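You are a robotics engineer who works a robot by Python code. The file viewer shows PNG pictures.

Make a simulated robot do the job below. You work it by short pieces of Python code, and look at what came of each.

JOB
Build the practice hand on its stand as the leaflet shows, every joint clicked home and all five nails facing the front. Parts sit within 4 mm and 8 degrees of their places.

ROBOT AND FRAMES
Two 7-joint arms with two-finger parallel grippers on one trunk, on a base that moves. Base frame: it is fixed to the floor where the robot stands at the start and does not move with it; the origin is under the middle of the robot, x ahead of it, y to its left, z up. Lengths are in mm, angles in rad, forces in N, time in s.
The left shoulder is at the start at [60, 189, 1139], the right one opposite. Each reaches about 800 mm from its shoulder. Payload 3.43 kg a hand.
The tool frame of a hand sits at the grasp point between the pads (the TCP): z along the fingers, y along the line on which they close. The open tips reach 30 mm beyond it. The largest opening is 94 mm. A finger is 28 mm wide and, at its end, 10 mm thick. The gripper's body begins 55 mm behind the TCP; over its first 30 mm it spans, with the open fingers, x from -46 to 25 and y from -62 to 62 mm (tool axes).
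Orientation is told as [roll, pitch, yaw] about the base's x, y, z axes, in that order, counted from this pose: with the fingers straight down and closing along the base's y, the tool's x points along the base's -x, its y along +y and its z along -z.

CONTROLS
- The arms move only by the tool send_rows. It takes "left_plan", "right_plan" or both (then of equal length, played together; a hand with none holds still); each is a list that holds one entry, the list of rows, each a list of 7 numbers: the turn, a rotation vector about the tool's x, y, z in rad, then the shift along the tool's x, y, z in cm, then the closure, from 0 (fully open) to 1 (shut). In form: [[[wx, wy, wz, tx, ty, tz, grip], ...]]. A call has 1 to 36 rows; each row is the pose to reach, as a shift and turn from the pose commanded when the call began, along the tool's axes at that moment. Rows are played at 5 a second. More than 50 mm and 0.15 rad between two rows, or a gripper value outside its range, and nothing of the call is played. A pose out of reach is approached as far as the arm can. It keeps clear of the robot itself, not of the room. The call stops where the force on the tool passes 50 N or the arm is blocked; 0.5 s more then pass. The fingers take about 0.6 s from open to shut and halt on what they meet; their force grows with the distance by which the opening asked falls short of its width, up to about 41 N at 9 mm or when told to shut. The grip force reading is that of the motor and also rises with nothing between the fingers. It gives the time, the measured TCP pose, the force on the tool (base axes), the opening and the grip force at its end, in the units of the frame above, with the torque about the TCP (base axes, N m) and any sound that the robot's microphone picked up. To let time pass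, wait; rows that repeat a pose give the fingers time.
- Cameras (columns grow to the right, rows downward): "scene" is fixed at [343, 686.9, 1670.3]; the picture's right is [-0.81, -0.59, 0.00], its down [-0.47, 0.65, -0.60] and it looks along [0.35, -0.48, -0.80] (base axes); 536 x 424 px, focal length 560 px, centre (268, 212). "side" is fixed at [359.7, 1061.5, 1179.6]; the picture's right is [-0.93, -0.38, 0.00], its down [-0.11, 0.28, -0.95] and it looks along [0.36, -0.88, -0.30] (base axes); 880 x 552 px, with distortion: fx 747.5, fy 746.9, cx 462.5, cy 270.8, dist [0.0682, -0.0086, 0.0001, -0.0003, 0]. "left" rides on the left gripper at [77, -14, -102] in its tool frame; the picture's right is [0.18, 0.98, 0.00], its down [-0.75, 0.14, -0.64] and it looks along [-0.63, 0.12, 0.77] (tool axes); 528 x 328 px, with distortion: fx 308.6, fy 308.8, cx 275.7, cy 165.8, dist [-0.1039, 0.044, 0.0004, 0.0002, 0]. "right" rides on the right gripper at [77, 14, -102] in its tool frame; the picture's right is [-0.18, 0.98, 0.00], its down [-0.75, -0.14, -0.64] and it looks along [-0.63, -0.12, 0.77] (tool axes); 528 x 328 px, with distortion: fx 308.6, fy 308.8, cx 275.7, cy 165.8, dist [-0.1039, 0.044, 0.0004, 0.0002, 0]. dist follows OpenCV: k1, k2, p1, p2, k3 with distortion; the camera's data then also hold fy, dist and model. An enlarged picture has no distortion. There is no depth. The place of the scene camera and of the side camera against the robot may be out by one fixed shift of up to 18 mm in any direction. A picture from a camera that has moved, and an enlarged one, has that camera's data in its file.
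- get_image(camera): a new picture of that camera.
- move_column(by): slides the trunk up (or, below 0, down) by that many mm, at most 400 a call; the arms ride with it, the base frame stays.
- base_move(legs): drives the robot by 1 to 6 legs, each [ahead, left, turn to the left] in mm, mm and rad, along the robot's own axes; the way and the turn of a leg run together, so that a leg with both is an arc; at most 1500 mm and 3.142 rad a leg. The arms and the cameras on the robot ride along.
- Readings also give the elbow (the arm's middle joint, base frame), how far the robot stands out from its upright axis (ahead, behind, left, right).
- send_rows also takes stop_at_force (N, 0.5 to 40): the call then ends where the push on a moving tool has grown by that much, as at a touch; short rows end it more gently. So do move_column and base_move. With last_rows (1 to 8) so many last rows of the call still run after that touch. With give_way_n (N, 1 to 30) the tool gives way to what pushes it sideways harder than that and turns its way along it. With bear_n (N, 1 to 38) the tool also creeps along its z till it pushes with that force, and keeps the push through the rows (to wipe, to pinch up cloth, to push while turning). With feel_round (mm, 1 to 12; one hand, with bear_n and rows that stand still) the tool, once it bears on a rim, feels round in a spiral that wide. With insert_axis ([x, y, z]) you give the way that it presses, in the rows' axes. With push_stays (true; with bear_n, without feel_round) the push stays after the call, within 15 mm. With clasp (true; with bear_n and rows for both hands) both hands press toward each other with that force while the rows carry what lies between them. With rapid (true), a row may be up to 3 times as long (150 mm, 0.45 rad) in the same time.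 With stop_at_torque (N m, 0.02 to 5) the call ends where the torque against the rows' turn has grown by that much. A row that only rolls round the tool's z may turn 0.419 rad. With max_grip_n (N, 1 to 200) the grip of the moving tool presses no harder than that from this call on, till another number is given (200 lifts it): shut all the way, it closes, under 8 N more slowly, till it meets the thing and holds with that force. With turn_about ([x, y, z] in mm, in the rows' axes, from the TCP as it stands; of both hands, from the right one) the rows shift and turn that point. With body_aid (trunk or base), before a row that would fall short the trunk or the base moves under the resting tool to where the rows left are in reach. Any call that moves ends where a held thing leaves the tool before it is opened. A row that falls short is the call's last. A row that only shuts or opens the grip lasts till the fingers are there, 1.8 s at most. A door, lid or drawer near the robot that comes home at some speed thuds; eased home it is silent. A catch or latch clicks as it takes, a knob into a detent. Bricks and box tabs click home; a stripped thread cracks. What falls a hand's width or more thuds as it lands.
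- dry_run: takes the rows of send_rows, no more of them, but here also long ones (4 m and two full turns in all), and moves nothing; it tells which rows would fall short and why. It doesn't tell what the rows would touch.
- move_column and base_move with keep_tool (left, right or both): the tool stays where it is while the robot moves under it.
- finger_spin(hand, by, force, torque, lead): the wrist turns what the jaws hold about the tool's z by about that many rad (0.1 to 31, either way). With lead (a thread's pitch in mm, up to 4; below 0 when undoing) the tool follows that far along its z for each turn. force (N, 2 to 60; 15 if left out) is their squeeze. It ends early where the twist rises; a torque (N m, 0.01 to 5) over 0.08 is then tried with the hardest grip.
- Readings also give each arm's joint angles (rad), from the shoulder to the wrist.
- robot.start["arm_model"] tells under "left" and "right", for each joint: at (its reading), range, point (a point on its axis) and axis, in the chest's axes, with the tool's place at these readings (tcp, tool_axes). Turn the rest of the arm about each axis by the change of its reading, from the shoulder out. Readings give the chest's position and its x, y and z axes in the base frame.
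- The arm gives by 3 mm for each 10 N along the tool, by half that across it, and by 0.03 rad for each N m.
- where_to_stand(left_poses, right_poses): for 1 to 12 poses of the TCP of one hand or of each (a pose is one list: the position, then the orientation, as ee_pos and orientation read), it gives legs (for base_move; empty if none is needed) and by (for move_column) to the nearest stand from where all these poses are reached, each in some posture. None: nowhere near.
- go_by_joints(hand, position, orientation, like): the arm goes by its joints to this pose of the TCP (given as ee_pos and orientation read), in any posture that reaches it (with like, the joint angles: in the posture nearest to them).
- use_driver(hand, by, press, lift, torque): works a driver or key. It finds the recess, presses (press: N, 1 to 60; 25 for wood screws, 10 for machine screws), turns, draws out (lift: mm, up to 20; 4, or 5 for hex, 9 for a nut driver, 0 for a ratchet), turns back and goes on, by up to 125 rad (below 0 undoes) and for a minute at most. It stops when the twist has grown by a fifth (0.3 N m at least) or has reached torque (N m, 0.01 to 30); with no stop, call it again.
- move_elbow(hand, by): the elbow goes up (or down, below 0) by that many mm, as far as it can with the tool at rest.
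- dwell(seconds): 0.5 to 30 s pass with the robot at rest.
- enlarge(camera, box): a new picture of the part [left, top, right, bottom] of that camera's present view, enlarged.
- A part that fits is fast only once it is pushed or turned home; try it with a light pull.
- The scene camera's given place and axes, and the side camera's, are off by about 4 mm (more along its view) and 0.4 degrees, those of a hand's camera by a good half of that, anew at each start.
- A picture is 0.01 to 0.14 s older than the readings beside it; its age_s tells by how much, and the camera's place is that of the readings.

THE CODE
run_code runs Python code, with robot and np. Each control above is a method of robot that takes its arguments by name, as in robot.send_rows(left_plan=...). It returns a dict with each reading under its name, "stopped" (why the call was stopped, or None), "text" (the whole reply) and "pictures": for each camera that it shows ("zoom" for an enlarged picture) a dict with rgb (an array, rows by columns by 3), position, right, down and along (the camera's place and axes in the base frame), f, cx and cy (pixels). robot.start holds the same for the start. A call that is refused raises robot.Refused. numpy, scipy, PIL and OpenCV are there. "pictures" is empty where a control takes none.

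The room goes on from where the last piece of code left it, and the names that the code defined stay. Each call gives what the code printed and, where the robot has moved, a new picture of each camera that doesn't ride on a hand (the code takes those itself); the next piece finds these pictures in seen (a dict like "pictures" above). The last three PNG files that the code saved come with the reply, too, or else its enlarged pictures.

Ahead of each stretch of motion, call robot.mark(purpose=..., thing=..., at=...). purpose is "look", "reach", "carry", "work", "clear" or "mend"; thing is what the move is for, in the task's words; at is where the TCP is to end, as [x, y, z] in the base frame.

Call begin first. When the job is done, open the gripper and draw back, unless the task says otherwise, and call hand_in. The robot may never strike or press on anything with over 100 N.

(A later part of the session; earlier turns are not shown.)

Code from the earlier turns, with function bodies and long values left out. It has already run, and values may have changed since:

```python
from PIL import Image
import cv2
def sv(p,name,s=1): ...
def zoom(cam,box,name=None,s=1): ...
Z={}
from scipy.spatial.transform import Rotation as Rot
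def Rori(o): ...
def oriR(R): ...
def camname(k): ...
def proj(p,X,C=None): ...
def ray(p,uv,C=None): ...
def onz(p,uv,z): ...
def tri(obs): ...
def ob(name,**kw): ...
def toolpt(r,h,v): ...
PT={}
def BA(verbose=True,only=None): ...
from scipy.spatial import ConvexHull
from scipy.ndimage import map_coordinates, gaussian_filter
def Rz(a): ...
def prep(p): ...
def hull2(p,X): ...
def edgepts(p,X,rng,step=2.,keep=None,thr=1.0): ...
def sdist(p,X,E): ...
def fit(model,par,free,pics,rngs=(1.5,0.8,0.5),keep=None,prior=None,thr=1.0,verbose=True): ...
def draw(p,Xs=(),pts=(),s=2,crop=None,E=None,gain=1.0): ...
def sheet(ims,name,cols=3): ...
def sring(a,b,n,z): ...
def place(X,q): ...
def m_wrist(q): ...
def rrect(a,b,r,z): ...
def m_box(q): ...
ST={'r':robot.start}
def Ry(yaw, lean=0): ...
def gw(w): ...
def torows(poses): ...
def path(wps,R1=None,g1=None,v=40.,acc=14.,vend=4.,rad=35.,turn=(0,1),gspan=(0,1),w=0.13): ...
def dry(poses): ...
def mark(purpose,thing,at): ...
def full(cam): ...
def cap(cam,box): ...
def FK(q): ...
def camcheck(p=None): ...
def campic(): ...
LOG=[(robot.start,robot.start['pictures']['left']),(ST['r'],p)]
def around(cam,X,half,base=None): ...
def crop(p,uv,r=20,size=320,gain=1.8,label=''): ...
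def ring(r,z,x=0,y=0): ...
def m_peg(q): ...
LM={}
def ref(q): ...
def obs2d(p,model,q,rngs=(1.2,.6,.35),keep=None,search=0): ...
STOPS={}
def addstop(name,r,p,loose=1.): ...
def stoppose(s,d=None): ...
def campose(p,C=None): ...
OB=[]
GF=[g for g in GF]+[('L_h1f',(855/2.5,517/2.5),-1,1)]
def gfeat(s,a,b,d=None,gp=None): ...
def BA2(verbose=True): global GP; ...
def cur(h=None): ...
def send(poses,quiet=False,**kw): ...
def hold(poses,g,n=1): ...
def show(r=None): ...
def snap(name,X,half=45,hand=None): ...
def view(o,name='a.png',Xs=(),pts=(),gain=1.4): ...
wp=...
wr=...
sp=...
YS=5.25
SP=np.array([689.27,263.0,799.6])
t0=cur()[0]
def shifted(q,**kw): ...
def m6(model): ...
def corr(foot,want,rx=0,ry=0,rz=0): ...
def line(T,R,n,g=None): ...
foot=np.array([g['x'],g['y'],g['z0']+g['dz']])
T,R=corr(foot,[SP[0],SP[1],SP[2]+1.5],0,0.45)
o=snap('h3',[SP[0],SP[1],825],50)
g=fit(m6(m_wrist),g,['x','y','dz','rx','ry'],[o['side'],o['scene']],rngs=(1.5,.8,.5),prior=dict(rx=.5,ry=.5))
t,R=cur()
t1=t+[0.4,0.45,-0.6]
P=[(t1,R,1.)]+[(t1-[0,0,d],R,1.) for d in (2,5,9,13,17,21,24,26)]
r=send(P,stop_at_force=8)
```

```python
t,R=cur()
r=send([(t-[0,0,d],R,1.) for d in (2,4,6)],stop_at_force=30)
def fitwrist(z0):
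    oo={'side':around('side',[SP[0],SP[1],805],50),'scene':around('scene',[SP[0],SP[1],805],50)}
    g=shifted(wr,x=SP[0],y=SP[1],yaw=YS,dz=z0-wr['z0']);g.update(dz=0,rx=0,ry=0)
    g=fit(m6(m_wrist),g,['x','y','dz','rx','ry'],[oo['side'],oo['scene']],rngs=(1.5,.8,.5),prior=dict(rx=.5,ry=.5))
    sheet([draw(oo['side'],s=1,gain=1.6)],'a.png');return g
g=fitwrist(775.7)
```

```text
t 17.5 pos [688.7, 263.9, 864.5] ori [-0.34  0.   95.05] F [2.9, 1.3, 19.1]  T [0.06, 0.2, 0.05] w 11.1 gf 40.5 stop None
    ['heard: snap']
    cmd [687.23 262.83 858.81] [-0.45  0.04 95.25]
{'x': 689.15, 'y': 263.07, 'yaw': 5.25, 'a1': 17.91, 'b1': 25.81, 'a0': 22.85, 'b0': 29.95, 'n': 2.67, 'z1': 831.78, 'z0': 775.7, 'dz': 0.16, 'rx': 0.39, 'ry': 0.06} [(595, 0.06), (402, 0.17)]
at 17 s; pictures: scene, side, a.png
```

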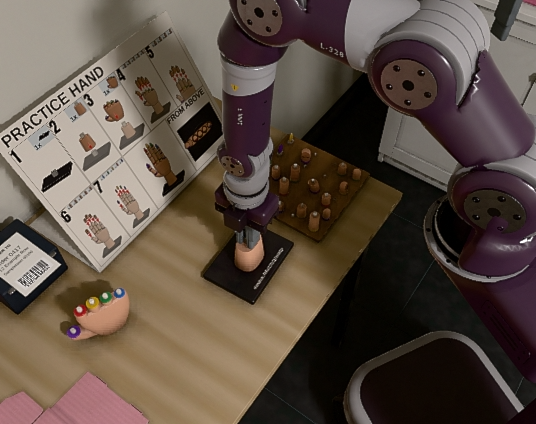

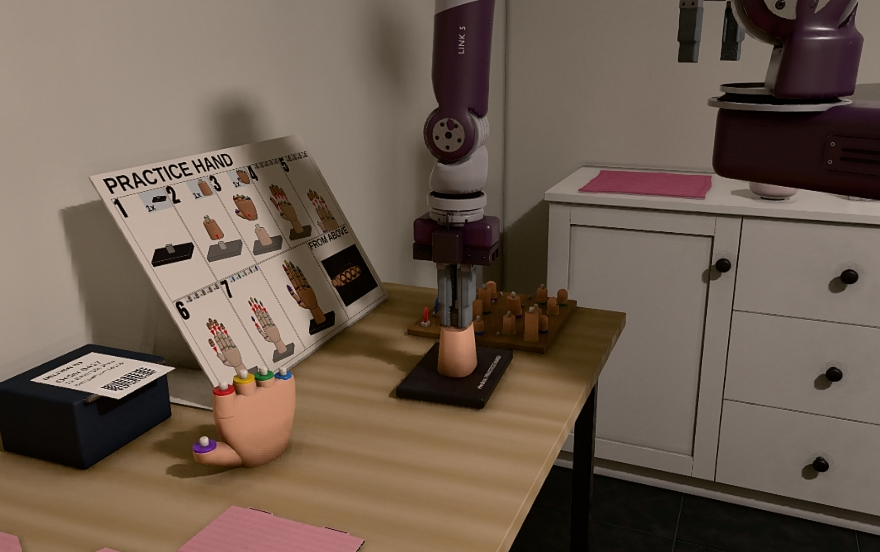

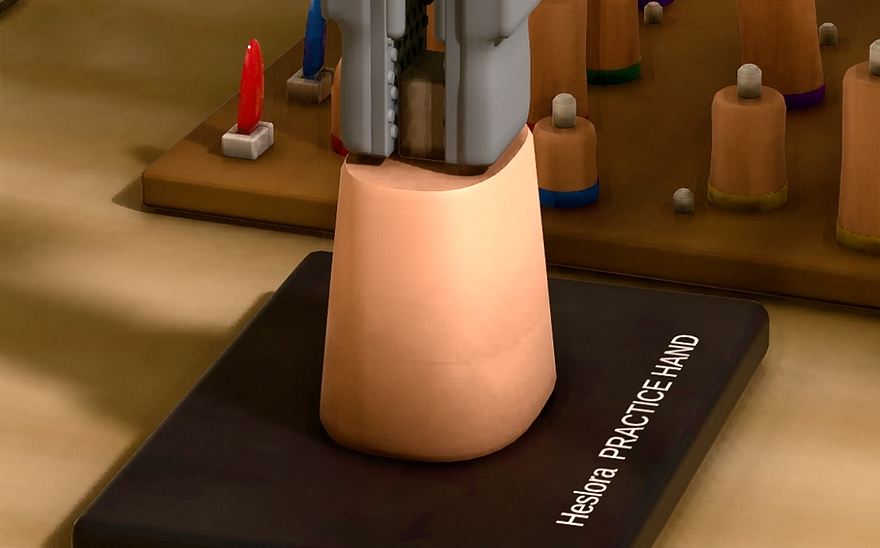

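```python
t,R=cur()
r=send([(t+[0.4,0.2,d],R,1.) for d in (4,7.2,7.2)])
g=fitwrist(775.7)
```

```text
t 18.1 pos [688.8, 264.0, 864.5] ori [-0.34  0.17 95.11] F [-0.3, -2.5, 0.7]  T [0.08, -0.01, 0.01] w 11.1 gf 40.9 stop None
    cmd [687.63 263.03 866.01] [-0.45  0.04 95.25]
{'x': 689.15, 'y': 263.06, 'yaw': 5.25, 'a1': 17.91, 'b1': 25.81, 'a0': 22.85, 'b0': 29.95, 'n': 2.67, 'z1': 831.78, 'z0': 775.7, 'dz': 0.19, 'rx': 0.3, 'ry': 0.11} [(590, 0.06), (395, 0.17)]
at 18 s; pictures: scene, side, a.png
```

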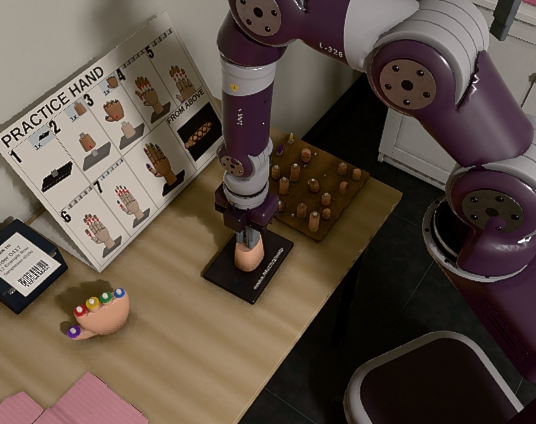

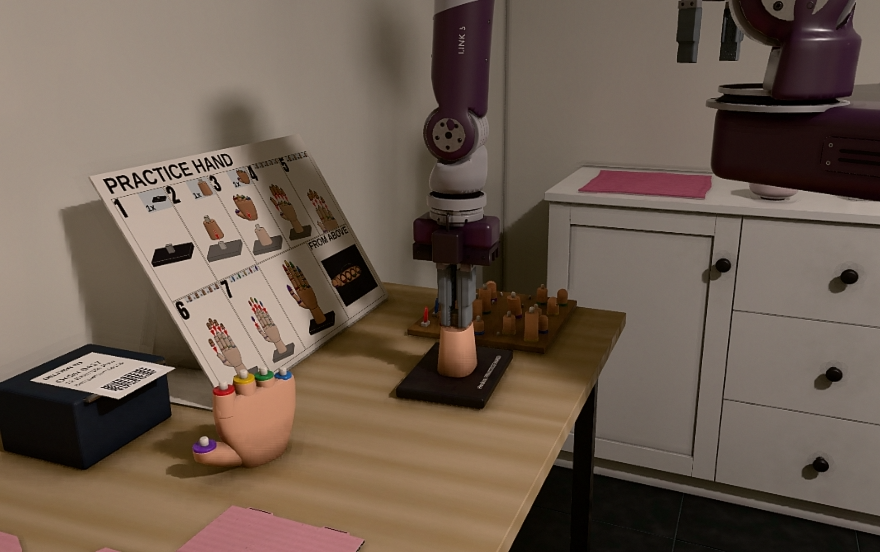

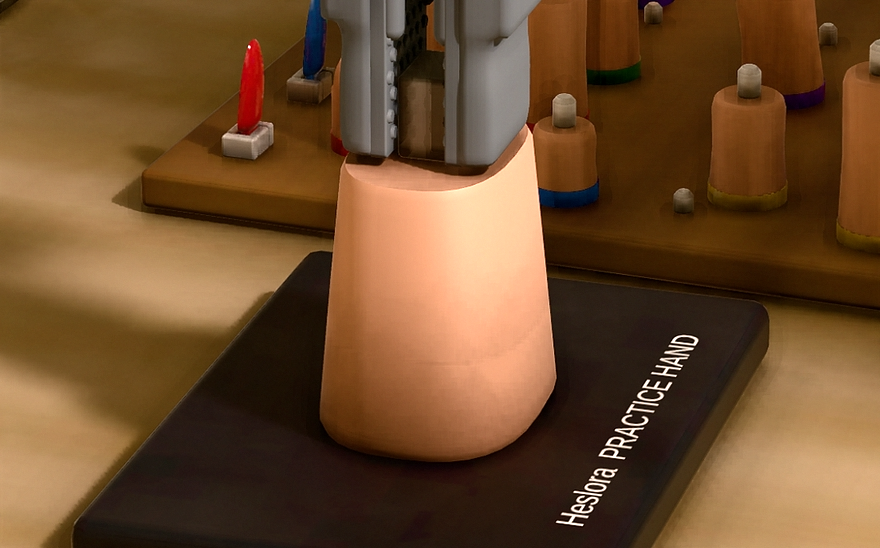

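```python
t,R=cur()
r=send([(t+[0,0,1.6],R,1.)]*2)
g=fitwrist(775.7)
```

```text
t 18.7 pos [688.9, 264.0, 864.5] ori [-0.34  0.23 95.11] F [-0.6, -2.1, -5.5]  T [0.1, -0.06, -0.03] w 11.1 gf 40.9 stop None
    cmd [687.63 263.03 867.61] [-0.45  0.04 95.25]
{'x': 689.15, 'y': 263.06, 'yaw': 5.25, 'a1': 17.91, 'b1': 25.81, 'a0': 22.85, 'b0': 29.95, 'n': 2.67, 'z1': 831.78, 'z0': 775.7, 'dz': 0.17, 'rx': 0.36, 'ry': 0.17} [(592, 0.07), (401, 0.16)]
at 19 s; pictures: scene, side, a.png
```

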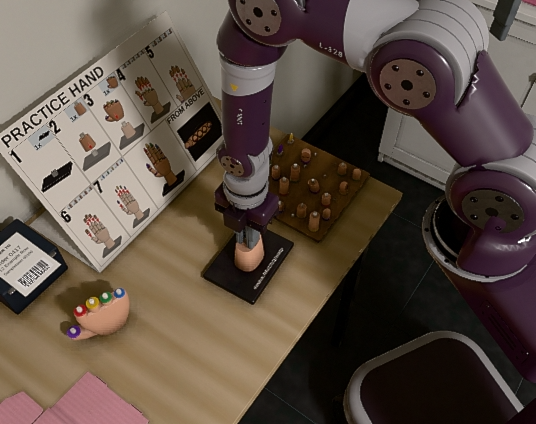

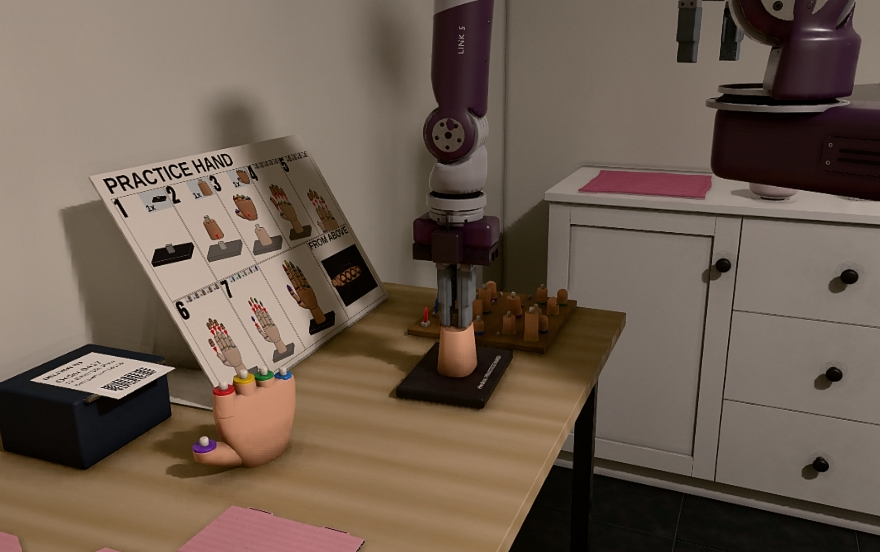

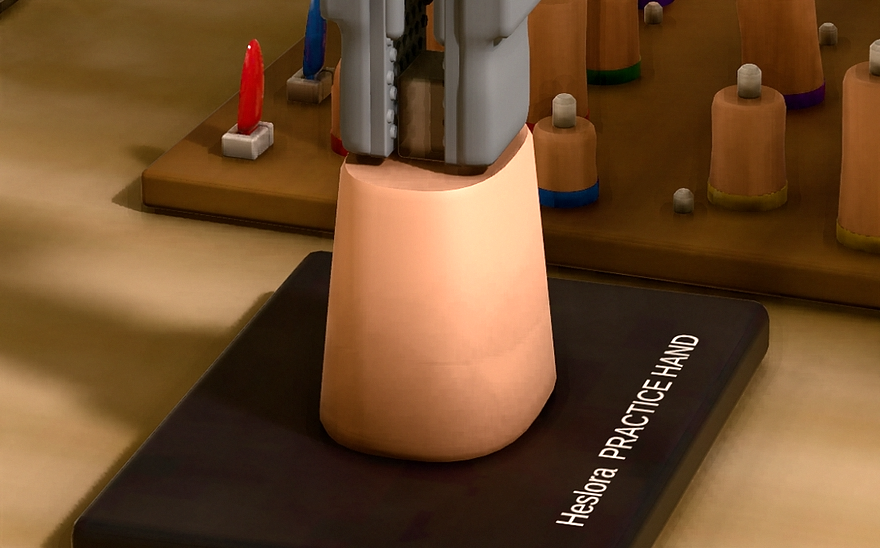

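```python
PC=np.mean([PT[k] for k in('kB','kG','kY','kR')],0);dv=PT['kR']-PT['kB'];YP=-np.degrees(np.arctan2(dv[0],dv[1]));print(PC,YP)
ZS=[0,4,12,22,34,46,58,70,80]
def m_palm(q): return place(np.concatenate([sring(q[f'a{i}'],q[f'b{i}'],q['n'],q['z0']+z) for i,z in enumerate(ZS)]),q)
pq=dict(x=PC[0],y=PC[1],yaw=YP,z0=760.6,z1=840.6,n=2.6)
for i,(a,b) in enumerate(zip([15,16,16,16,16,15,14,12,9],[24,27,32,37,41,43,43,43,42])): pq[f'a{i}']=a;pq[f'b{i}']=b
hp=dict(LOG[2][1],stop='h1',cam='left')
K_=np.array([[hp['f'],0,hp['cx']-.5],[0,hp['fy'],hp['cy']-.5],[0,0,1]]);hp['rgb']=cv2.undistort(np.asarray(hp['rgb']),K_,np.array(hp['dist']),None,np.array([[hp['f'],0,hp['cx']-.5+60],[0,hp['f'],hp['cy']-.5],[0,0,1]]));hp['cx']+=60;hp.pop('lab',None)
def keep_palm(p,P3,P,N,q):
    l=(P3-[q['x'],q['y'],q['z0']])@Rz(np.radians(q['yaw']));return (l[:,2]<76)&~((l[:,1]>15)&(l[:,2]<36))&~((l[:,1]>20)&(l[:,2]>58))
pq=fit(m_palm,pq,[f'{c}{i}' for c in 'ab' for i in range(9)],[Z['side_palm'],Z['scene_pw'],Z['L_h1p'],hp],rngs=(4,2,1,.6),keep=keep_palm,prior={f'{c}{i}':3 for c in 'ab' for i in range(9)})
sheet([draw(p,[m_palm(pq)],crop=([PC[0],PC[1]+8,808],62),s=600,gain=1.2) for p in(Z['side_palm'],Z['scene_pw'],hp)],'a.png')
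```

```text
[808.08 504.71 854.97] -20.94599577338134
{'x': 808.08, 'y': 504.71, 'yaw': -20.95, 'z0': 760.6, 'z1': 840.6, 'n': 2.6, 'a0': 16.63, 'b0': 25.04, 'a1': 16.31, 'b1': 27.91, 'a2': 19.5, 'b2': 30.17, 'a3': 18.19, 'b3': 35.68, 'a4': 15.95, 'b4': 39.73, 'a5': 15.98, 'b5': 43.18, 'a6': 14.0, 'b6': 43.0, 'a7': 14.94, 'b7': 44.51, 'a8': 9.44, 'b8': 43.33} [(409, 0.05), (126, 0.22), (128, 0.08), (106, 0.29)]
at 19 s; pictures: a.png
```

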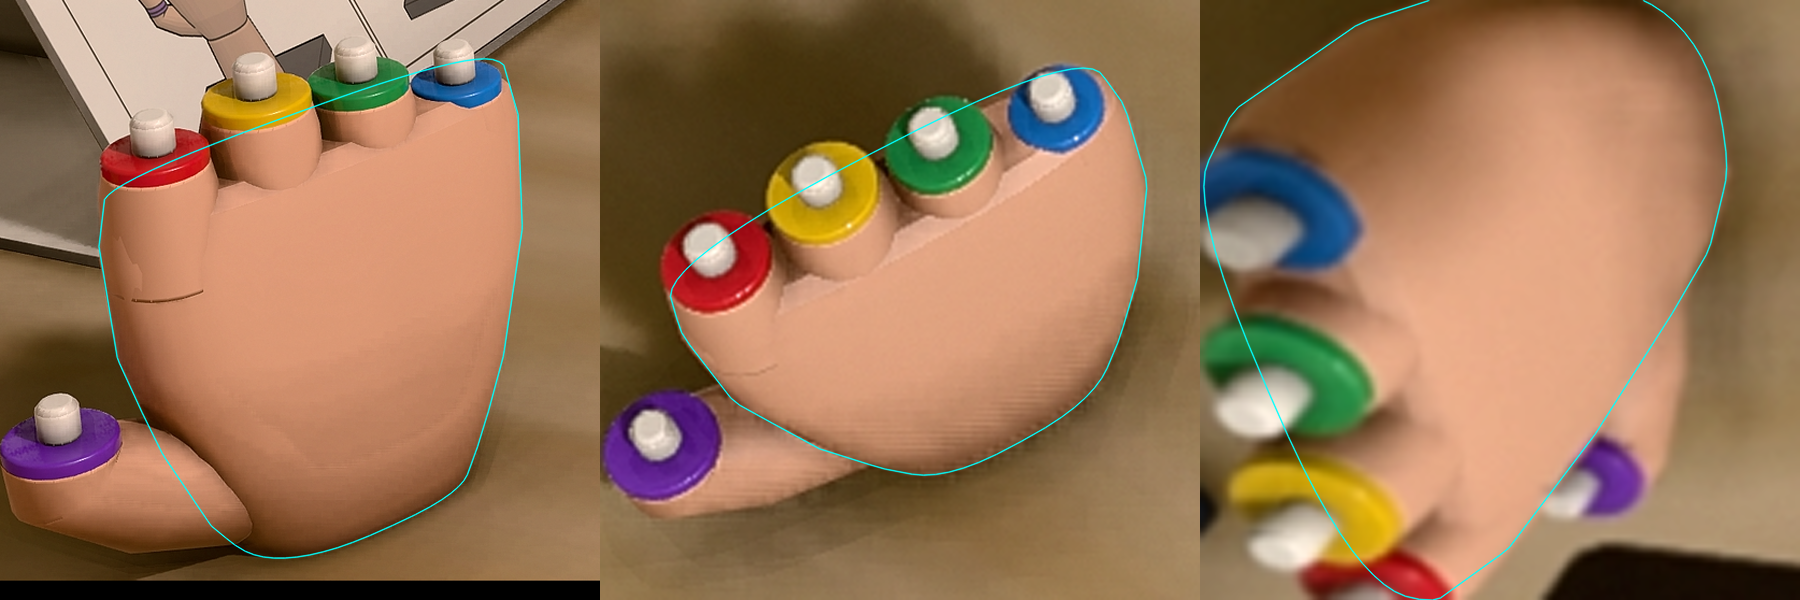

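```python
def release_and(wps,R1,w1,w0,thing,at,nextthing,**kw):
    t,R=cur();mark('clear',thing,t+[0,0,25])
    send([(t,R,gw(w0))])
    mark('reach',nextthing,at)
    return send(path(wps,R1,gw(w1),**kw))
t,R=cur()
T=np.array([PC[0],PC[1],905.])
release_and([t+[0,0,65],T+[0,0,25],T],Ry(90+YP),52,22,'wrist',[PC[0],PC[1],833],'palm',v=38,acc=12,vend=3,rad=[35,22],turn=(0.1,0.9),gspan=(0,0.5))
o=snap('h4',[PC[0],PC[1],850],55,hand=([PC[0],PC[1],850],45));view(o)
```

```text
t 20.3 pos [687.5, 264.6, 865.7] ori [-0.29  0.17 95.11] F [0.1, 0.6, -0.2] [-0.28, 0.0, 0.21] T [0.0, -0.02, 0.01] w 21.6 gf 0.1 stop None
    cmd [687.63 263.03 867.61] [-0.45  0.04 95.25]
t 23.3 pos [810.5, 506.8, 903.9] ori [ 0.4   0.46 68.93] F [0.4, -0.4, -0.2]  T [-0.02, -0.03, 0.03] w 51.9 gf 0.1 stop None
    cmd [808.08 504.71 905.  ] [ 0.    0.   69.05]
at 23 s; pictures: scene, side, a.png
```

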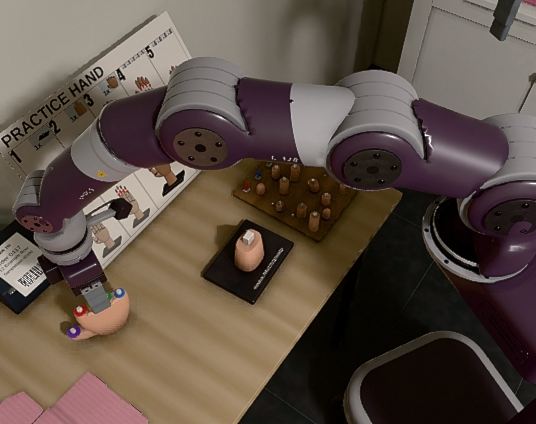

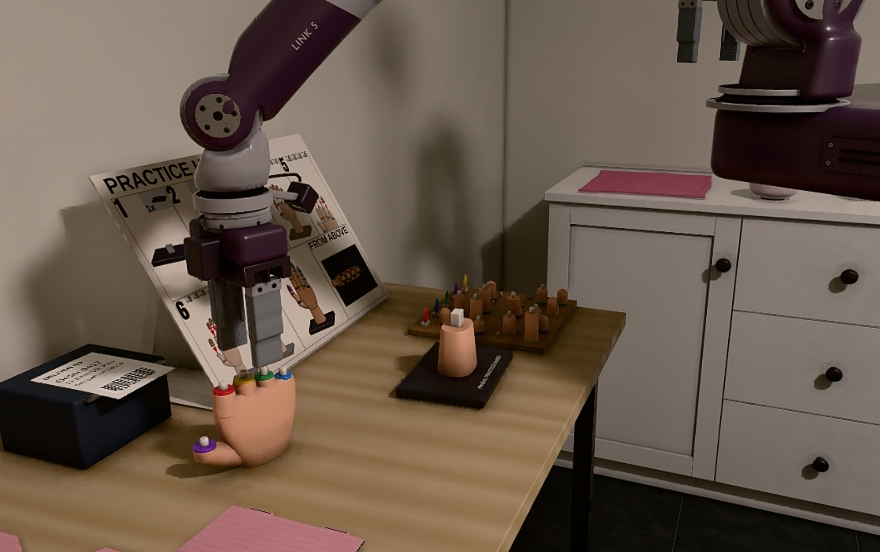

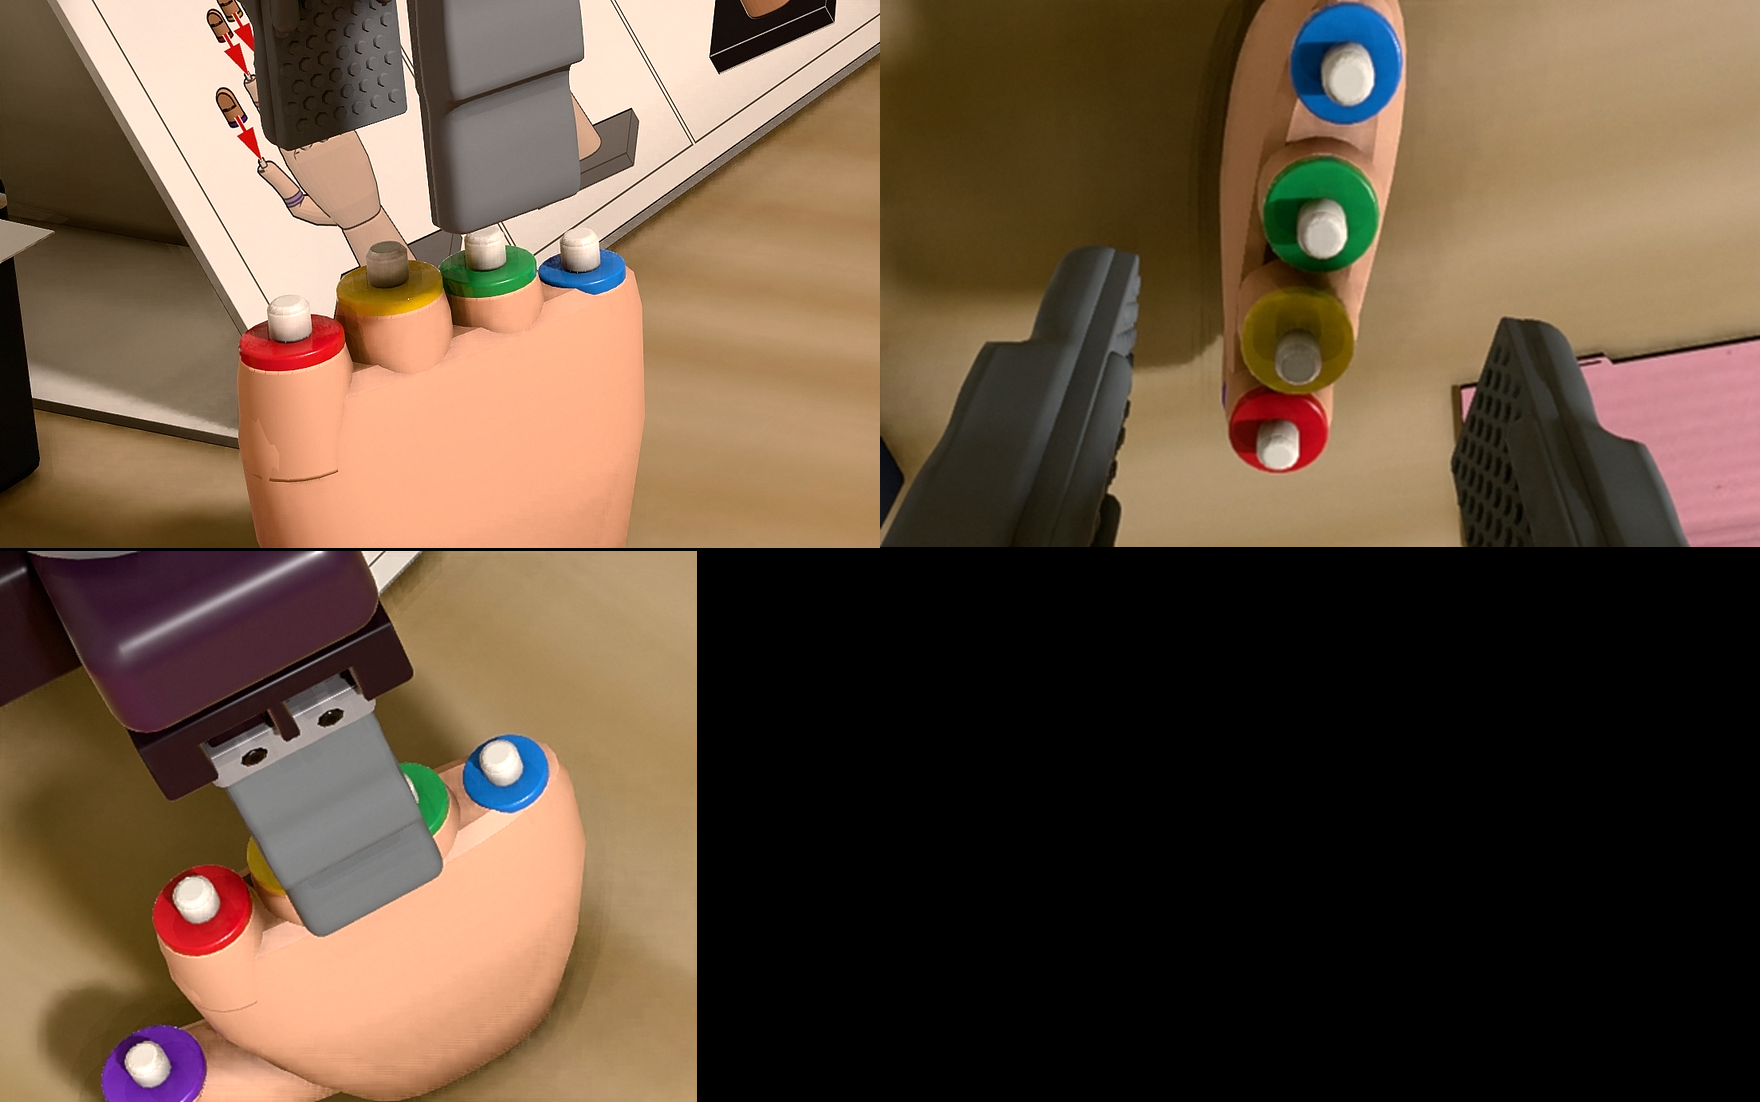

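```python
def reg(o,name):
    for c,k in(('side','side_'),('scene','scene_'),('left','L_')): Z[k+name]=o[c]
def addlm(k,names,search=3):
    for n in names:
        m,q=LM[n];uv,ql,sh,X=obs2d(Z[k],m,q,search=search if k[0]=='L' else 0);print(k,n,round(ql,2),np.array(sh))
        if ql<.15: OB.append((n,k,uv,.04+ql))
reg(o,'h4');addlm('L_h4',['kB','kG','kY','kR']);addlm('side_h4',['kB','kY','kR']);addlm('scene_h4',['kB','kR','kP'])
new=[('side_h4',(283,149),-1,-1),('side_h4',(406,117),1,-1),('side_h4',(433,223),-1,1),('L_h4',(259/1.6667,255/1.6667),1,-1),('L_h4',(623/1.6667,318/1.6667),1,1),('L_h4',(572/1.6667,470/1.6667),-1,1)]
sheet([crop(Z[k],uv,label=f'{i} {k} {a} {b}',gain=1.3) for i,(k,uv,a,b) in enumerate(new)],'a.png',3)
GF+=new
BA2()
t,R=stoppose(STOPS['h4']);print('tool',t,np.degrees(oriR(R)))
```

```text
L_h4 kB 0.06 [-1.53  0.16]
L_h4 kG 0.04 [-1.56  0.04]
L_h4 kY 0.04 [-1.57  0.11]
L_h4 kR 0.06 [-1.52 -0.14]
side_h4 kB 0.08 [-0.1  -0.09]
side_h4 kY 0.05 [-0.02  0.09]
side_h4 kR 0.06 [ 0.04 -0.06]
scene_h4 kB 0.04 [-0.01  0.  ]
scene_h4 kR 0.04 [-0.   -0.02]
scene_h4 kP 0.04 [-0.06 -0.03]
scene [ 0.11 11.07  4.79] [ 0.17  0.18 -0.02] sd [1.28 1.58 1.15] [0.09 0.08 0.06]
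side [1.7  8.58 2.11] [0.18 0.07 0.27] sd [1.18 1.08 1.15] [0.07 0.08 0.07]
left [-0.59 -1.79  4.64] [-0.03  0.11  0.17] sd [0.22 0.33 0.39] [0.1  0.08 0.07]
right [-0.21 -0.78 -1.97] [-0.13  0.05  0.08] sd [1.48 1.4  2.38] [0.14 0.14 0.18]
h1 [ 0.08 -0.2  -0.15] [ 0.    0.   -0.06] sd [0.4  0.39 0.39] [0.08 0.08 0.07]
h4 [-0.77 -0.04  0.08] [0.07 0.02 0.04] sd [0.44 0.41 0.4 ] [0.09 0.09 0.08]
s0 [-0.78  1.38  0.29] [-0.05 -0.26  0.09] sd [0.53 0.76 0.53] [0.1  0.08 0.09]
s1 [0.97 0.03 0.1 ] [ 0.01 -0.   -0.09] sd [0.54 0.48 0.48] [0.07 0.08 0.08]
GP [13.76  0.9  29.63]
side_trayL [0.05 0.02 0.03 0.02 0.01 0.02 0.02 0.02 0.01 0.  ]
scene_tray [0.32 0.09 0.09 0.03 0.06 0.08 0.29 0.04 0.02 0.35 0.08 0.09 0.05 0.   0.26]
side_trayR [0.01 0.01 0.01 0.   0.01 0.01 0.02 0.   0.   0.01 0.01 0.01]
L_tray [0.35 0.06 0.23 0.37 0.4 ]
R_tray [0.17 0.21 0.25 0.23 0.13]
L_nails [0.14 0.02 0.04 0.01]
side_palm [0.04 0.06 0.01 0.01 0.04]
scene_pw [0.15 0.05 0.04 0.05 0.14 0.07]
L_h1p [0.07 0.08 0.01 0.07]
side_wrist [0.05]
L_h1w [0.08]
side_stand [0.08 0.27 0.16 0.04]
scene_stand [0.09 0.46 0.06 0.2 ]
L_stand [0.06 0.32 0.11 0.16]
L_h4 [0.03 0.03 0.05 0.1 ]
side_h4 [0.12 0.07 0.04]
scene_h4 [0.03 0.02 0.04]
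('g', 'side_h1', -1, -1) [-0.17  0.19]
('g', 'side_h1', 1, -1) [-0.11 -0.41]
('g', 'side_h1', -1, 1) [0.01 0.07]
('g', 'side_grip2', 1, 1) [ 0.19 -0.28]
('g', 'side_grip2', -1, -1) [-0.1  -0.03]
('g', 'side_grip2', 1, -1) [-0.14  0.18]
('g', 'scene_grip2', 1, 1) [0. 0.]
('g', 'scene_grip2', 1, -1) [0.24 0.51]
('g', 'scene_grip2', -1, -1) [-0.18 -0.25]
('g', 'L_h1w', 1, -1) [0.03 0.18]
('g', 'L_h1w', 1, 1) [0.11 0.17]
('g', 'L_tray', 1, -1) [-0.14  0.  ]
('g', 'side_grip', 1, -1) [-0.02  0.02]
('g', 'L_h1f', -1, 1) [ 0.27 -0.24]
('g', 'side_h4', -1, -1) [0.42 0.35]
('g', 'side_h4', 1, -1) [-0.04 -1.31]
('g', 'side_h4', -1, 1) [-0.35  0.15]
('g', 'L_h4', 1, -1) [-0.06  0.15]
('g', 'L_h4', 1, 1) [0.   0.02]
('g', 'L_h4', -1, 1) [-0.11 -0.92]
tool [810.15 506.52 903.67] [ 0.52  0.26 68.94]
at 23 s; pictures: a.png
```

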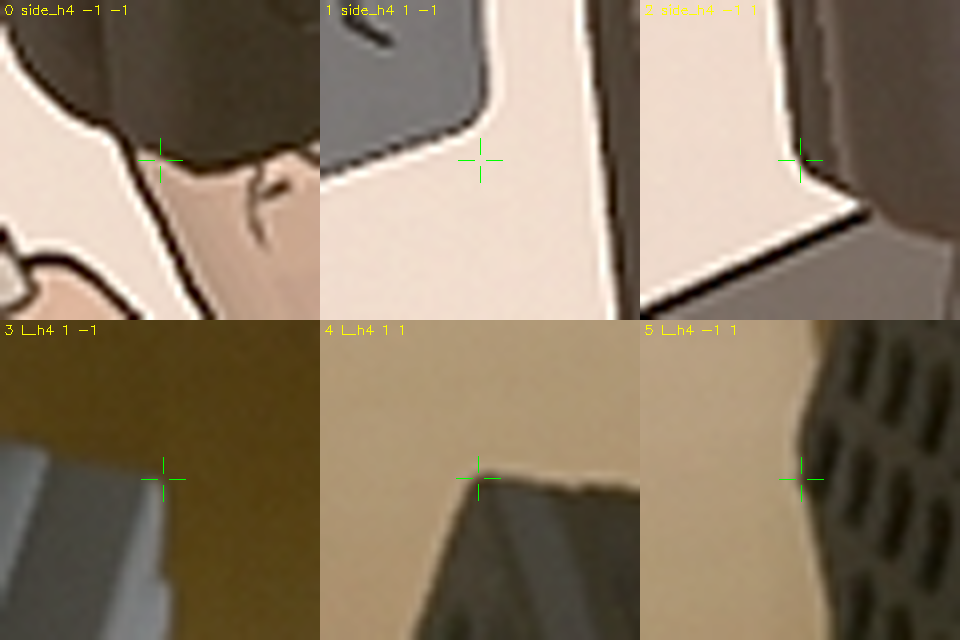

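```python
GF[-6]=('side_h4',(286,150.3),-1,-1);GF[-5]=('side_h4',(406.5,112),1,-1);GF[-1]=('L_h4',(572/1.6667,470/1.6667-4.5),-1,1)
BA2(False)
t,R=stoppose(STOPS['h4']);print('tool',t,np.degrees(oriR(R)))
PC=np.mean([PT[k] for k in('kB','kG','kY','kR')],0);dv=PT['kR']-PT['kB'];YP=-np.degrees(np.arctan2(dv[0],dv[1]));print(PC,YP,PT['sp'])
oo={'side':around('side',[SP[0],SP[1],835],30),'scene':around('scene',[SP[0],SP[1],835],30)}
wq=fit(m_box,shifted(wp,x=PT['sp'][0],y=PT['sp'][1],yaw=YS,dz=15.2),['x','y','yaw','z1','z0'],[oo['side'],oo['scene']])
tc,Rc=cur()
ST['cmd']=(tc+[1.9,1.6,-1.1],Rot.from_rotvec(np.radians([.4,.2,-.1])).as_matrix()@Rc)
T=np.array([PC[0],PC[1],833.])
mark('reach','palm',T)
P=path([T+[0,0,45],T],Ry(90+YP),gw(44),v=22,acc=8,vend=3,rad=15,turn=(0,.5))
send(hold(P,1.0))
o=snap('g2',[PC[0],PC[1]+10,815],62,hand=([PC[0],PC[1]-15,845],45));view(o)
```

```text
GP [13.63  0.88 29.63]
tool [810.17 506.52 903.75] [ 0.51  0.29 68.92]
[808.95 504.77 854.67] -21.001732608363643 [689.76 262.93 799.32]
{'x': 689.55, 'y': 263.03, 'yaw': 5.12, 'a': 5.95, 'b': 8.88, 'z1': 851.54, 'z0': 834.68, 'r': 0.8} [(222, 0.05), (160, 0.05)]
t 25.4 pos [808.4, 501.8, 829.8] ori [ 0.17  0.4  68.98] F [-0.4, 0.0, 1.2]  T [0.04, 0.0, -0.02] w 30.4 gf 41.2 stop None
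    cmd [808.95 504.77 833.  ] [ 0.  0. 69.]
at 25 s; pictures: scene, side, a.png
```

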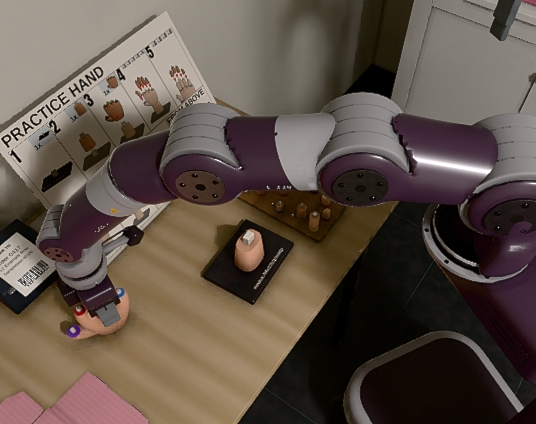

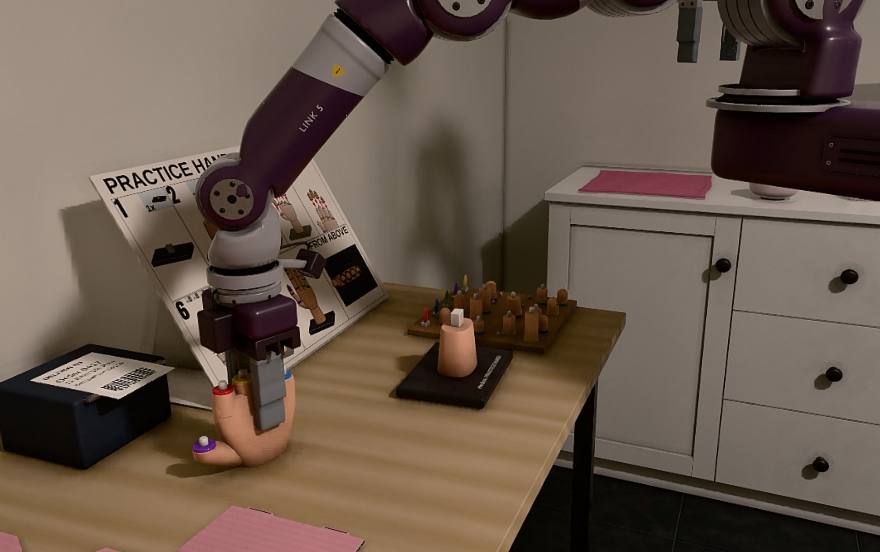

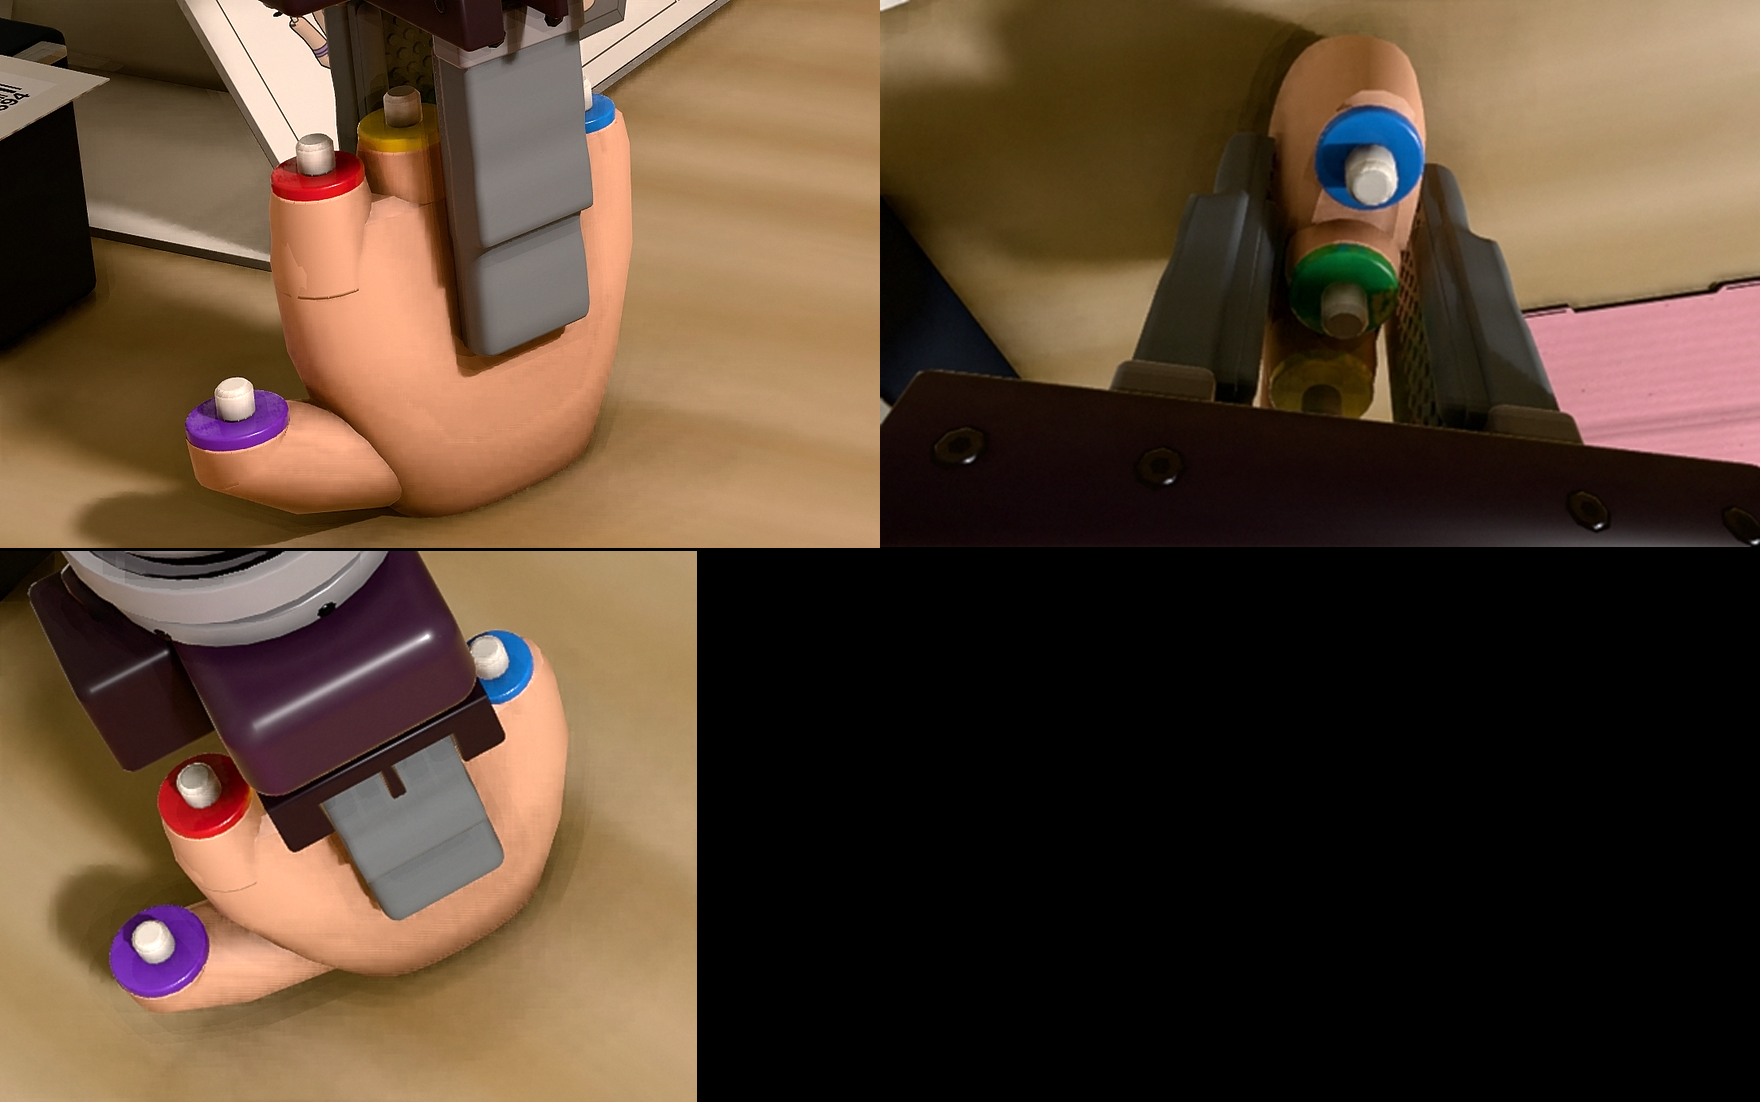

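```python
class Cx:
    def __init__(s,X,use=True,keep=None,occ=True,w=1.):
        s.X=np.asarray(X,float);h=ConvexHull(s.X,qhull_options='QJ');s.X=s.X[h.vertices];e=h.equations
        s.eq=np.unique(np.round(e,3),axis=0);s.use=use;s.keep=keep;s.occ=occ;s.w=w;s.c=s.X.mean(0);s.rad=np.linalg.norm(s.X-s.c,axis=1).max()
class Body:
    def __init__(s,name,parts,t,R=None): s.name=name;s.parts=parts;s.t=np.array(t,float);s.R=np.eye(3) if R is None else np.array(R)
    def W(s,X): return np.asarray(X,float)@s.R.T+s.t
    def info(s):
        z=s.R[:,2];return f"{s.name} at {s.t} tilt(rx,ry) {np.degrees([-z[1],z[0]])} yaw {np.degrees(np.arctan2(s.R[1,0],s.R[0,0])):.2f}"
def box(x0,x1,y0,y1,z0,z1): return np.array([[a,b,c] for a in(x0,x1) for b in(y0,y1) for c in(z0,z1)],float)
def gripbody(s):
    t,R=stoppose(s);h=s['w']/2;ps=[]
    for sg in(-1,1): ps+=[Cx(box(-14.3,14.3,sg*(h+.2),sg*(h+10.5),4,30),False),Cx(box(-15,15,sg*h,sg*(h+16),-45,6),False),Cx(box(-17,17,sg*(h+3),sg*(h+20),-56,-44),False)]
    ps+=[Cx(box(-26,26,-52,52,-112,-54),False),Cx(box(-47,-25,-25,25,-98,-60),False),Cx(np.r_[ring(42,-110),ring(42,-260)],False)]
    return Body('grip',ps,t,R)
def hidden(cam,P3,bodies,skip):
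    hid=np.zeros(len(P3),bool)
    for b in bodies:
        o=(cam-b.t)@b.R;Q=(P3-b.t)@b.R;D=Q-o;L=np.linalg.norm(D,axis=1);U=D/L[:,None]
        for c in b.parts:
            if c is skip or not c.occ: continue
            near=np.linalg.norm(np.cross(U,c.c-o),axis=1)<c.rad+.5
            if not near.any(): continue
            n=c.eq[:,:3];num=-(n@o+c.eq[:,3])+0.05;den=U[near]@n.T
            with np.errstate(divide='ignore',invalid='ignore'): tt=num/den
            tin=np.where(den<0,tt,-1e9).max(1);tout=np.where(den>0,tt,1e9).min(1)
            hid[near]|=(tin<tout)&(tin<L[near]-0.5)&(tout>0)
    return hid
def samples(p,b,c,bodies,step=0.4):
    X=b.W(c.X);t,R=campose(p)
    if ((X-t)@R[:,2]).min()<20: return None
    mm=((X.mean(0)-t)@R[:,2])/p['f'];V,eq,vi=hull2(p,X);X3=X[vi];Hh,W=p['rgb'].shape[:2]
    if V[:,0].max()<0 or V[:,0].min()>W or V[:,1].max()<0 or V[:,1].min()>Hh: return None
    V2=np.roll(V,-1,0);L=np.linalg.norm(V2-V,axis=1);cum=np.r_[0,np.cumsum(L)]
    ss=np.arange(0,cum[-1],max(step/mm,1.2));i=np.clip(np.searchsorted(cum,ss,side='right')-1,0,len(L)-1);fr=((ss-cum[i])/np.maximum(L[i],1e-9))[:,None]
    P3=X3[i]*(1-fr)+np.roll(X3,-1,0)[i]*fr;P=proj(p,P3);T=(V2-V)[i]/np.maximum(L[i],1e-9)[:,None];N=np.c_[T[:,1],-T[:,0]]
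    m=(P[:,0]>5)&(P[:,0]<W-5)&(P[:,1]>5)&(P[:,1]<Hh-5)
    if c.keep: m&=c.keep((P3-b.t)@b.R)
    if m.any(): m[m]=~hidden(t,P3[m],bodies,c)
    return (P3[m],P[m],N[m],mm) if m.any() else None
def search(p,P,N,rng,thr=1.5):
    im=prep(p);t=np.arange(-rng-.5,rng+.51,0.25);S=P[:,None,:]+t[None,:,None]*N[:,None,:]-0.5
    v=np.stack([map_coordinates(im[...,c],[S[...,1],S[...,0]],order=1,mode='nearest') for c in range(3)],-1)
    g=np.linalg.norm(v[:,4:]-v[:,:-4],axis=-1);tt=t[2:-2]
    j=np.argmax(g*np.exp(-0.4*(tt/rng)**2),1);gm=g[np.arange(len(j)),j]
    w=np.clip(g-0.7*gm[:,None],0,None)*(np.abs(tt[None]-tt[j][:,None])<=1.5);off=(w*tt).sum(1)/np.maximum(w.sum(1),1e-9)
    return off,(gm>thr)&(j>0)&(j<len(tt)-1),gm
def jfit(pics,free,static,stop=None,rngs=(2.5,1.5,.9,.6,.45),verbose=True,occl=(),camsig=0.12,stopsig=(.8,.0022)):
    """free: list of (body, sigmas[6] mm/deg); static: known bodies; stop: name whose tool pose is refined"""
    nb=len(free);n=6*nb+6+2*len(pics);tot=np.zeros(n);s=STOPS[stop] if stop else None
    sig=np.r_[np.concatenate([np.r_[sg[:3],np.radians(sg[3:])] for b,sg in free]) if nb else [],[stopsig[0]]*3,[stopsig[1]]*3,np.full(2*len(pics),camsig)]
    if s is not None: tot[6*nb:6*nb+6]=s['d']
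    for rg in rngs:
        bodies=[b for b,_ in free]+list(static);allb=bodies+list(occl)+([gripbody(s)] if s else [])
        J=[];e=[];wt=[];tag=[]
        for k,p in enumerate(pics):
            ct,cR=campose(p)
            for bi,b in enumerate(bodies):
                for c in b.parts:
                    if not c.use: continue
                    sm=samples(p,b,c,allb)
                    if sm is None: continue
                    P3,P,N,mm=sm;co=tot[6*nb+6+2*k:6*nb+8+2*k]
                    off,ok,gm=search(p,P+co/mm,N,max(rg/mm,1.6))
                    if not ok.any(): continue
                    P3,N,off,gm=P3[ok],N[ok],off[ok],gm[ok];q=(P3-ct)@cR
                    G=np.c_[N,-(N*q[:,:2]).sum(1)/q[:,2]]@cR.T*(p['f']*mm/q[:,2:])
                    j=np.zeros((len(P3),n))
                    if bi<nb: j[:,6*bi:6*bi+3]=G;j[:,6*bi+3:6*bi+6]=np.cross(P3-b.t,G)
                    if p['cam']=='left' and s is not None: j[:,6*nb:6*nb+3]=-G;j[:,6*nb+3:6*nb+6]=-np.cross(P3-stoppose(s)[0],G)
                    j[:,6*nb+6+2*k:6*nb+8+2*k]=N
                    J.append(j);e.append(off*mm);wt.append(c.w*np.clip(gm/8,.15,1)/(0.2+0.6*mm)**2);tag+=[(p['cam'],b.name)]*len(off)
        J=np.concatenate(J);e=np.concatenate(e);wt=np.concatenate(wt);x=np.zeros(n)
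        for it in range(12):
            r=e-J@x;w=wt/(1+(r/(max(.1,rg/5)*(1 if it>3 else 3)))**2)
            A=(J*w[:,None]).T@J+np.diag(1/sig**2);x=np.linalg.solve(A,J.T@(w*e)-tot/sig**2)
        tot+=x
        for bi,(b,_) in enumerate(free): b.t=b.t+x[6*bi:6*bi+3];b.R=Rot.from_rotvec(x[6*bi+3:6*bi+6]).as_matrix()@b.R
        if s is not None: s['d']=tot[6*nb:6*nb+6].copy()
    sd=np.sqrt(np.diag(np.linalg.inv(A)));r=np.abs(e-J@x)
    if verbose:
        for bi,(b,_) in enumerate(free): print(b.info(),'sd',sd[6*bi:6*bi+3],np.degrees(sd[6*bi+3:6*bi+6]))
        if s is not None: print('tool',stoppose(s)[0],np.degrees(oriR(stoppose(s)[1])),'d',s['d'][:3],'sd',sd[6*nb:6*nb+3])
        tg=np.array([a+':'+b for a,b in tag]);print('  '+' '.join(f"{u}({(tg==u).sum()},{np.median(r[tg==u]):.2f})" for u in sorted(set(tg))),'camoff',tot[6*nb+6:])
    return sd
def overlay(p,bodies,stop=None,c=None,half=25,size=580,gain=1.5,occl=()):
    allb=list(bodies)+list(occl)+([gripbody(STOPS[stop])] if stop else []);E=[]
    for b in bodies:
        for cx in b.parts:
            if cx.use:
                sm=samples(p,b,cx,allb,step=half/40)
                if sm: E+=list(sm[1])
    im=np.asarray(p['rgb']).astype(np.float32);im=(255*(np.clip(im*gain,0,255)/255)**0.85).astype(np.uint8)
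    t,R=campose(p);uv=proj(p,c);rp=int(half*p['f']/((np.array(c)-t)@R[:,2]));x0,y0=int(uv[0])-rp,int(uv[1])-rp
    im=cv2.resize(np.asarray(Image.fromarray(im).crop((x0,y0,x0+2*rp,y0+2*rp))),(size,size),interpolation=cv2.INTER_CUBIC);s=size/(2*rp)
    for e in E: cv2.circle(im,tuple(int(a) for a in((e-[x0,y0])*s-.5)*16),14,(0,255,255),-1,cv2.LINE_AA,4)
    return im
def ov3(o,bodies,c,half=25,name='a.png',stop='auto',occl=(),gain=1.5):
    stop=o['side'].get('stop') if stop=='auto' else stop
    sheet([overlay(o[k],bodies,stop,c,half,occl=occl,gain=gain) for k in('side','scene','left') if k in o],name)
ZT=760.3
def pegX(r,h,y,z1): return m_peg(dict(x=0,y=y,z1=z1,r=r,h=h,c=1.2))
pq=fit(m_palm,shifted(pq,x=PC[0],y=PC[1],yaw=YP,dz=ZT-pq['z0']),[f'{c}{i}' for c in 'ab' for i in range(9)],[Z['side_palm'],Z['scene_pw'],Z['L_h1p'],Z['scene_h4'],Z['side_h4'],Z['L_h4'],hp],rngs=(1.5,.8,.5),keep=keep_palm,prior={f'{c}{i}':1 for c in 'ab' for i in range(9)})
RP=Rz(np.radians(YP));KL={c:(PT['k'+c]-[PC[0],PC[1],ZT])@RP for c in 'BGYRP'};print(KL)
KR={}
for c in 'BGYRP':
    mr=lambda q:np.r_[ring(q['r'],q['z1']-q['h']),ring(q['r'],q['z1']-.6),ring(q['r']-.6,q['z1'])]+[q['x'],q['y'],0]
    KR[c]=fit(mr,dict(x=PT['k'+c][0],y=PT['k'+c][1],z1=PT['k'+c][2]-7.3,r=dict(B=9,G=10,Y=10.5,R=10.3,P=11.5)[c],h=3),['r','z1','h'],[Z['side_palm'],Z['scene_pw'],Z['L_h1p']]+([Z['L_h4']] if c!='P' else []),rngs=(1,.6,.4))
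```

```text
{'x': 808.95, 'y': 504.77, 'yaw': -21.0, 'z0': 760.3, 'z1': 840.3, 'n': 2.6, 'a0': 16.65, 'b0': 25.22, 'a1': 16.67, 'b1': 27.74, 'a2': 18.61, 'b2': 30.78, 'a3': 18.5, 'b3': 35.6, 'a4': 14.23, 'b4': 40.02, 'a5': 16.49, 'b5': 43.02, 'a6': 14.0, 'b6': 43.0, 'a7': 13.21, 'b7': 44.98, 'a8': 11.33, 'b8': 43.07} [(412, 0.06), (129, 0.23), (136, 0.09), (254, 0.07), (225, 0.04), (236, 0.06), (107, 0.39)]
{'B': array([  0.01, -32.98,  87.47]), 'G': array([ -0.01, -11.02,  95.37]), 'Y': array([-0.01, 11.02, 99.31]), 'R': array([ 0.01, 32.98, 95.34]), 'P': array([ 0.06, 57.96, 45.46])}
{'x': 797.14, 'y': 473.97, 'z1': 840.47, 'r': 8.73, 'h': 3.18} [(116, 0.08), (61, 0.12), (144, 0.08), (128, 0.06)]
{'x': 804.99, 'y': 494.49, 'z1': 848.46, 'r': 9.52, 'h': 3.2} [(143, 0.06), (66, 0.16), (149, 0.1), (146, 0.08)]
{'x': 812.89, 'y': 515.06, 'z1': 852.53, 'r': 10.11, 'h': 3.13} [(168, 0.05), (79, 0.16), (149, 0.09), (137, 0.21)]
{'x': 820.78, 'y': 535.55, 'z1': 848.41, 'r': 9.63, 'h': 3.16} [(164, 0.04), (68, 0.09), (105, 0.09), (114, 0.11)]
{'x': 829.78, 'y': 558.85, 'z1': 798.64, 'r': 10.65, 'h': 3.3} [(188, 0.04), (82, 0.14), (62, 0.15)]
at 25 s; pictures: none, as the robot has not moved
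```

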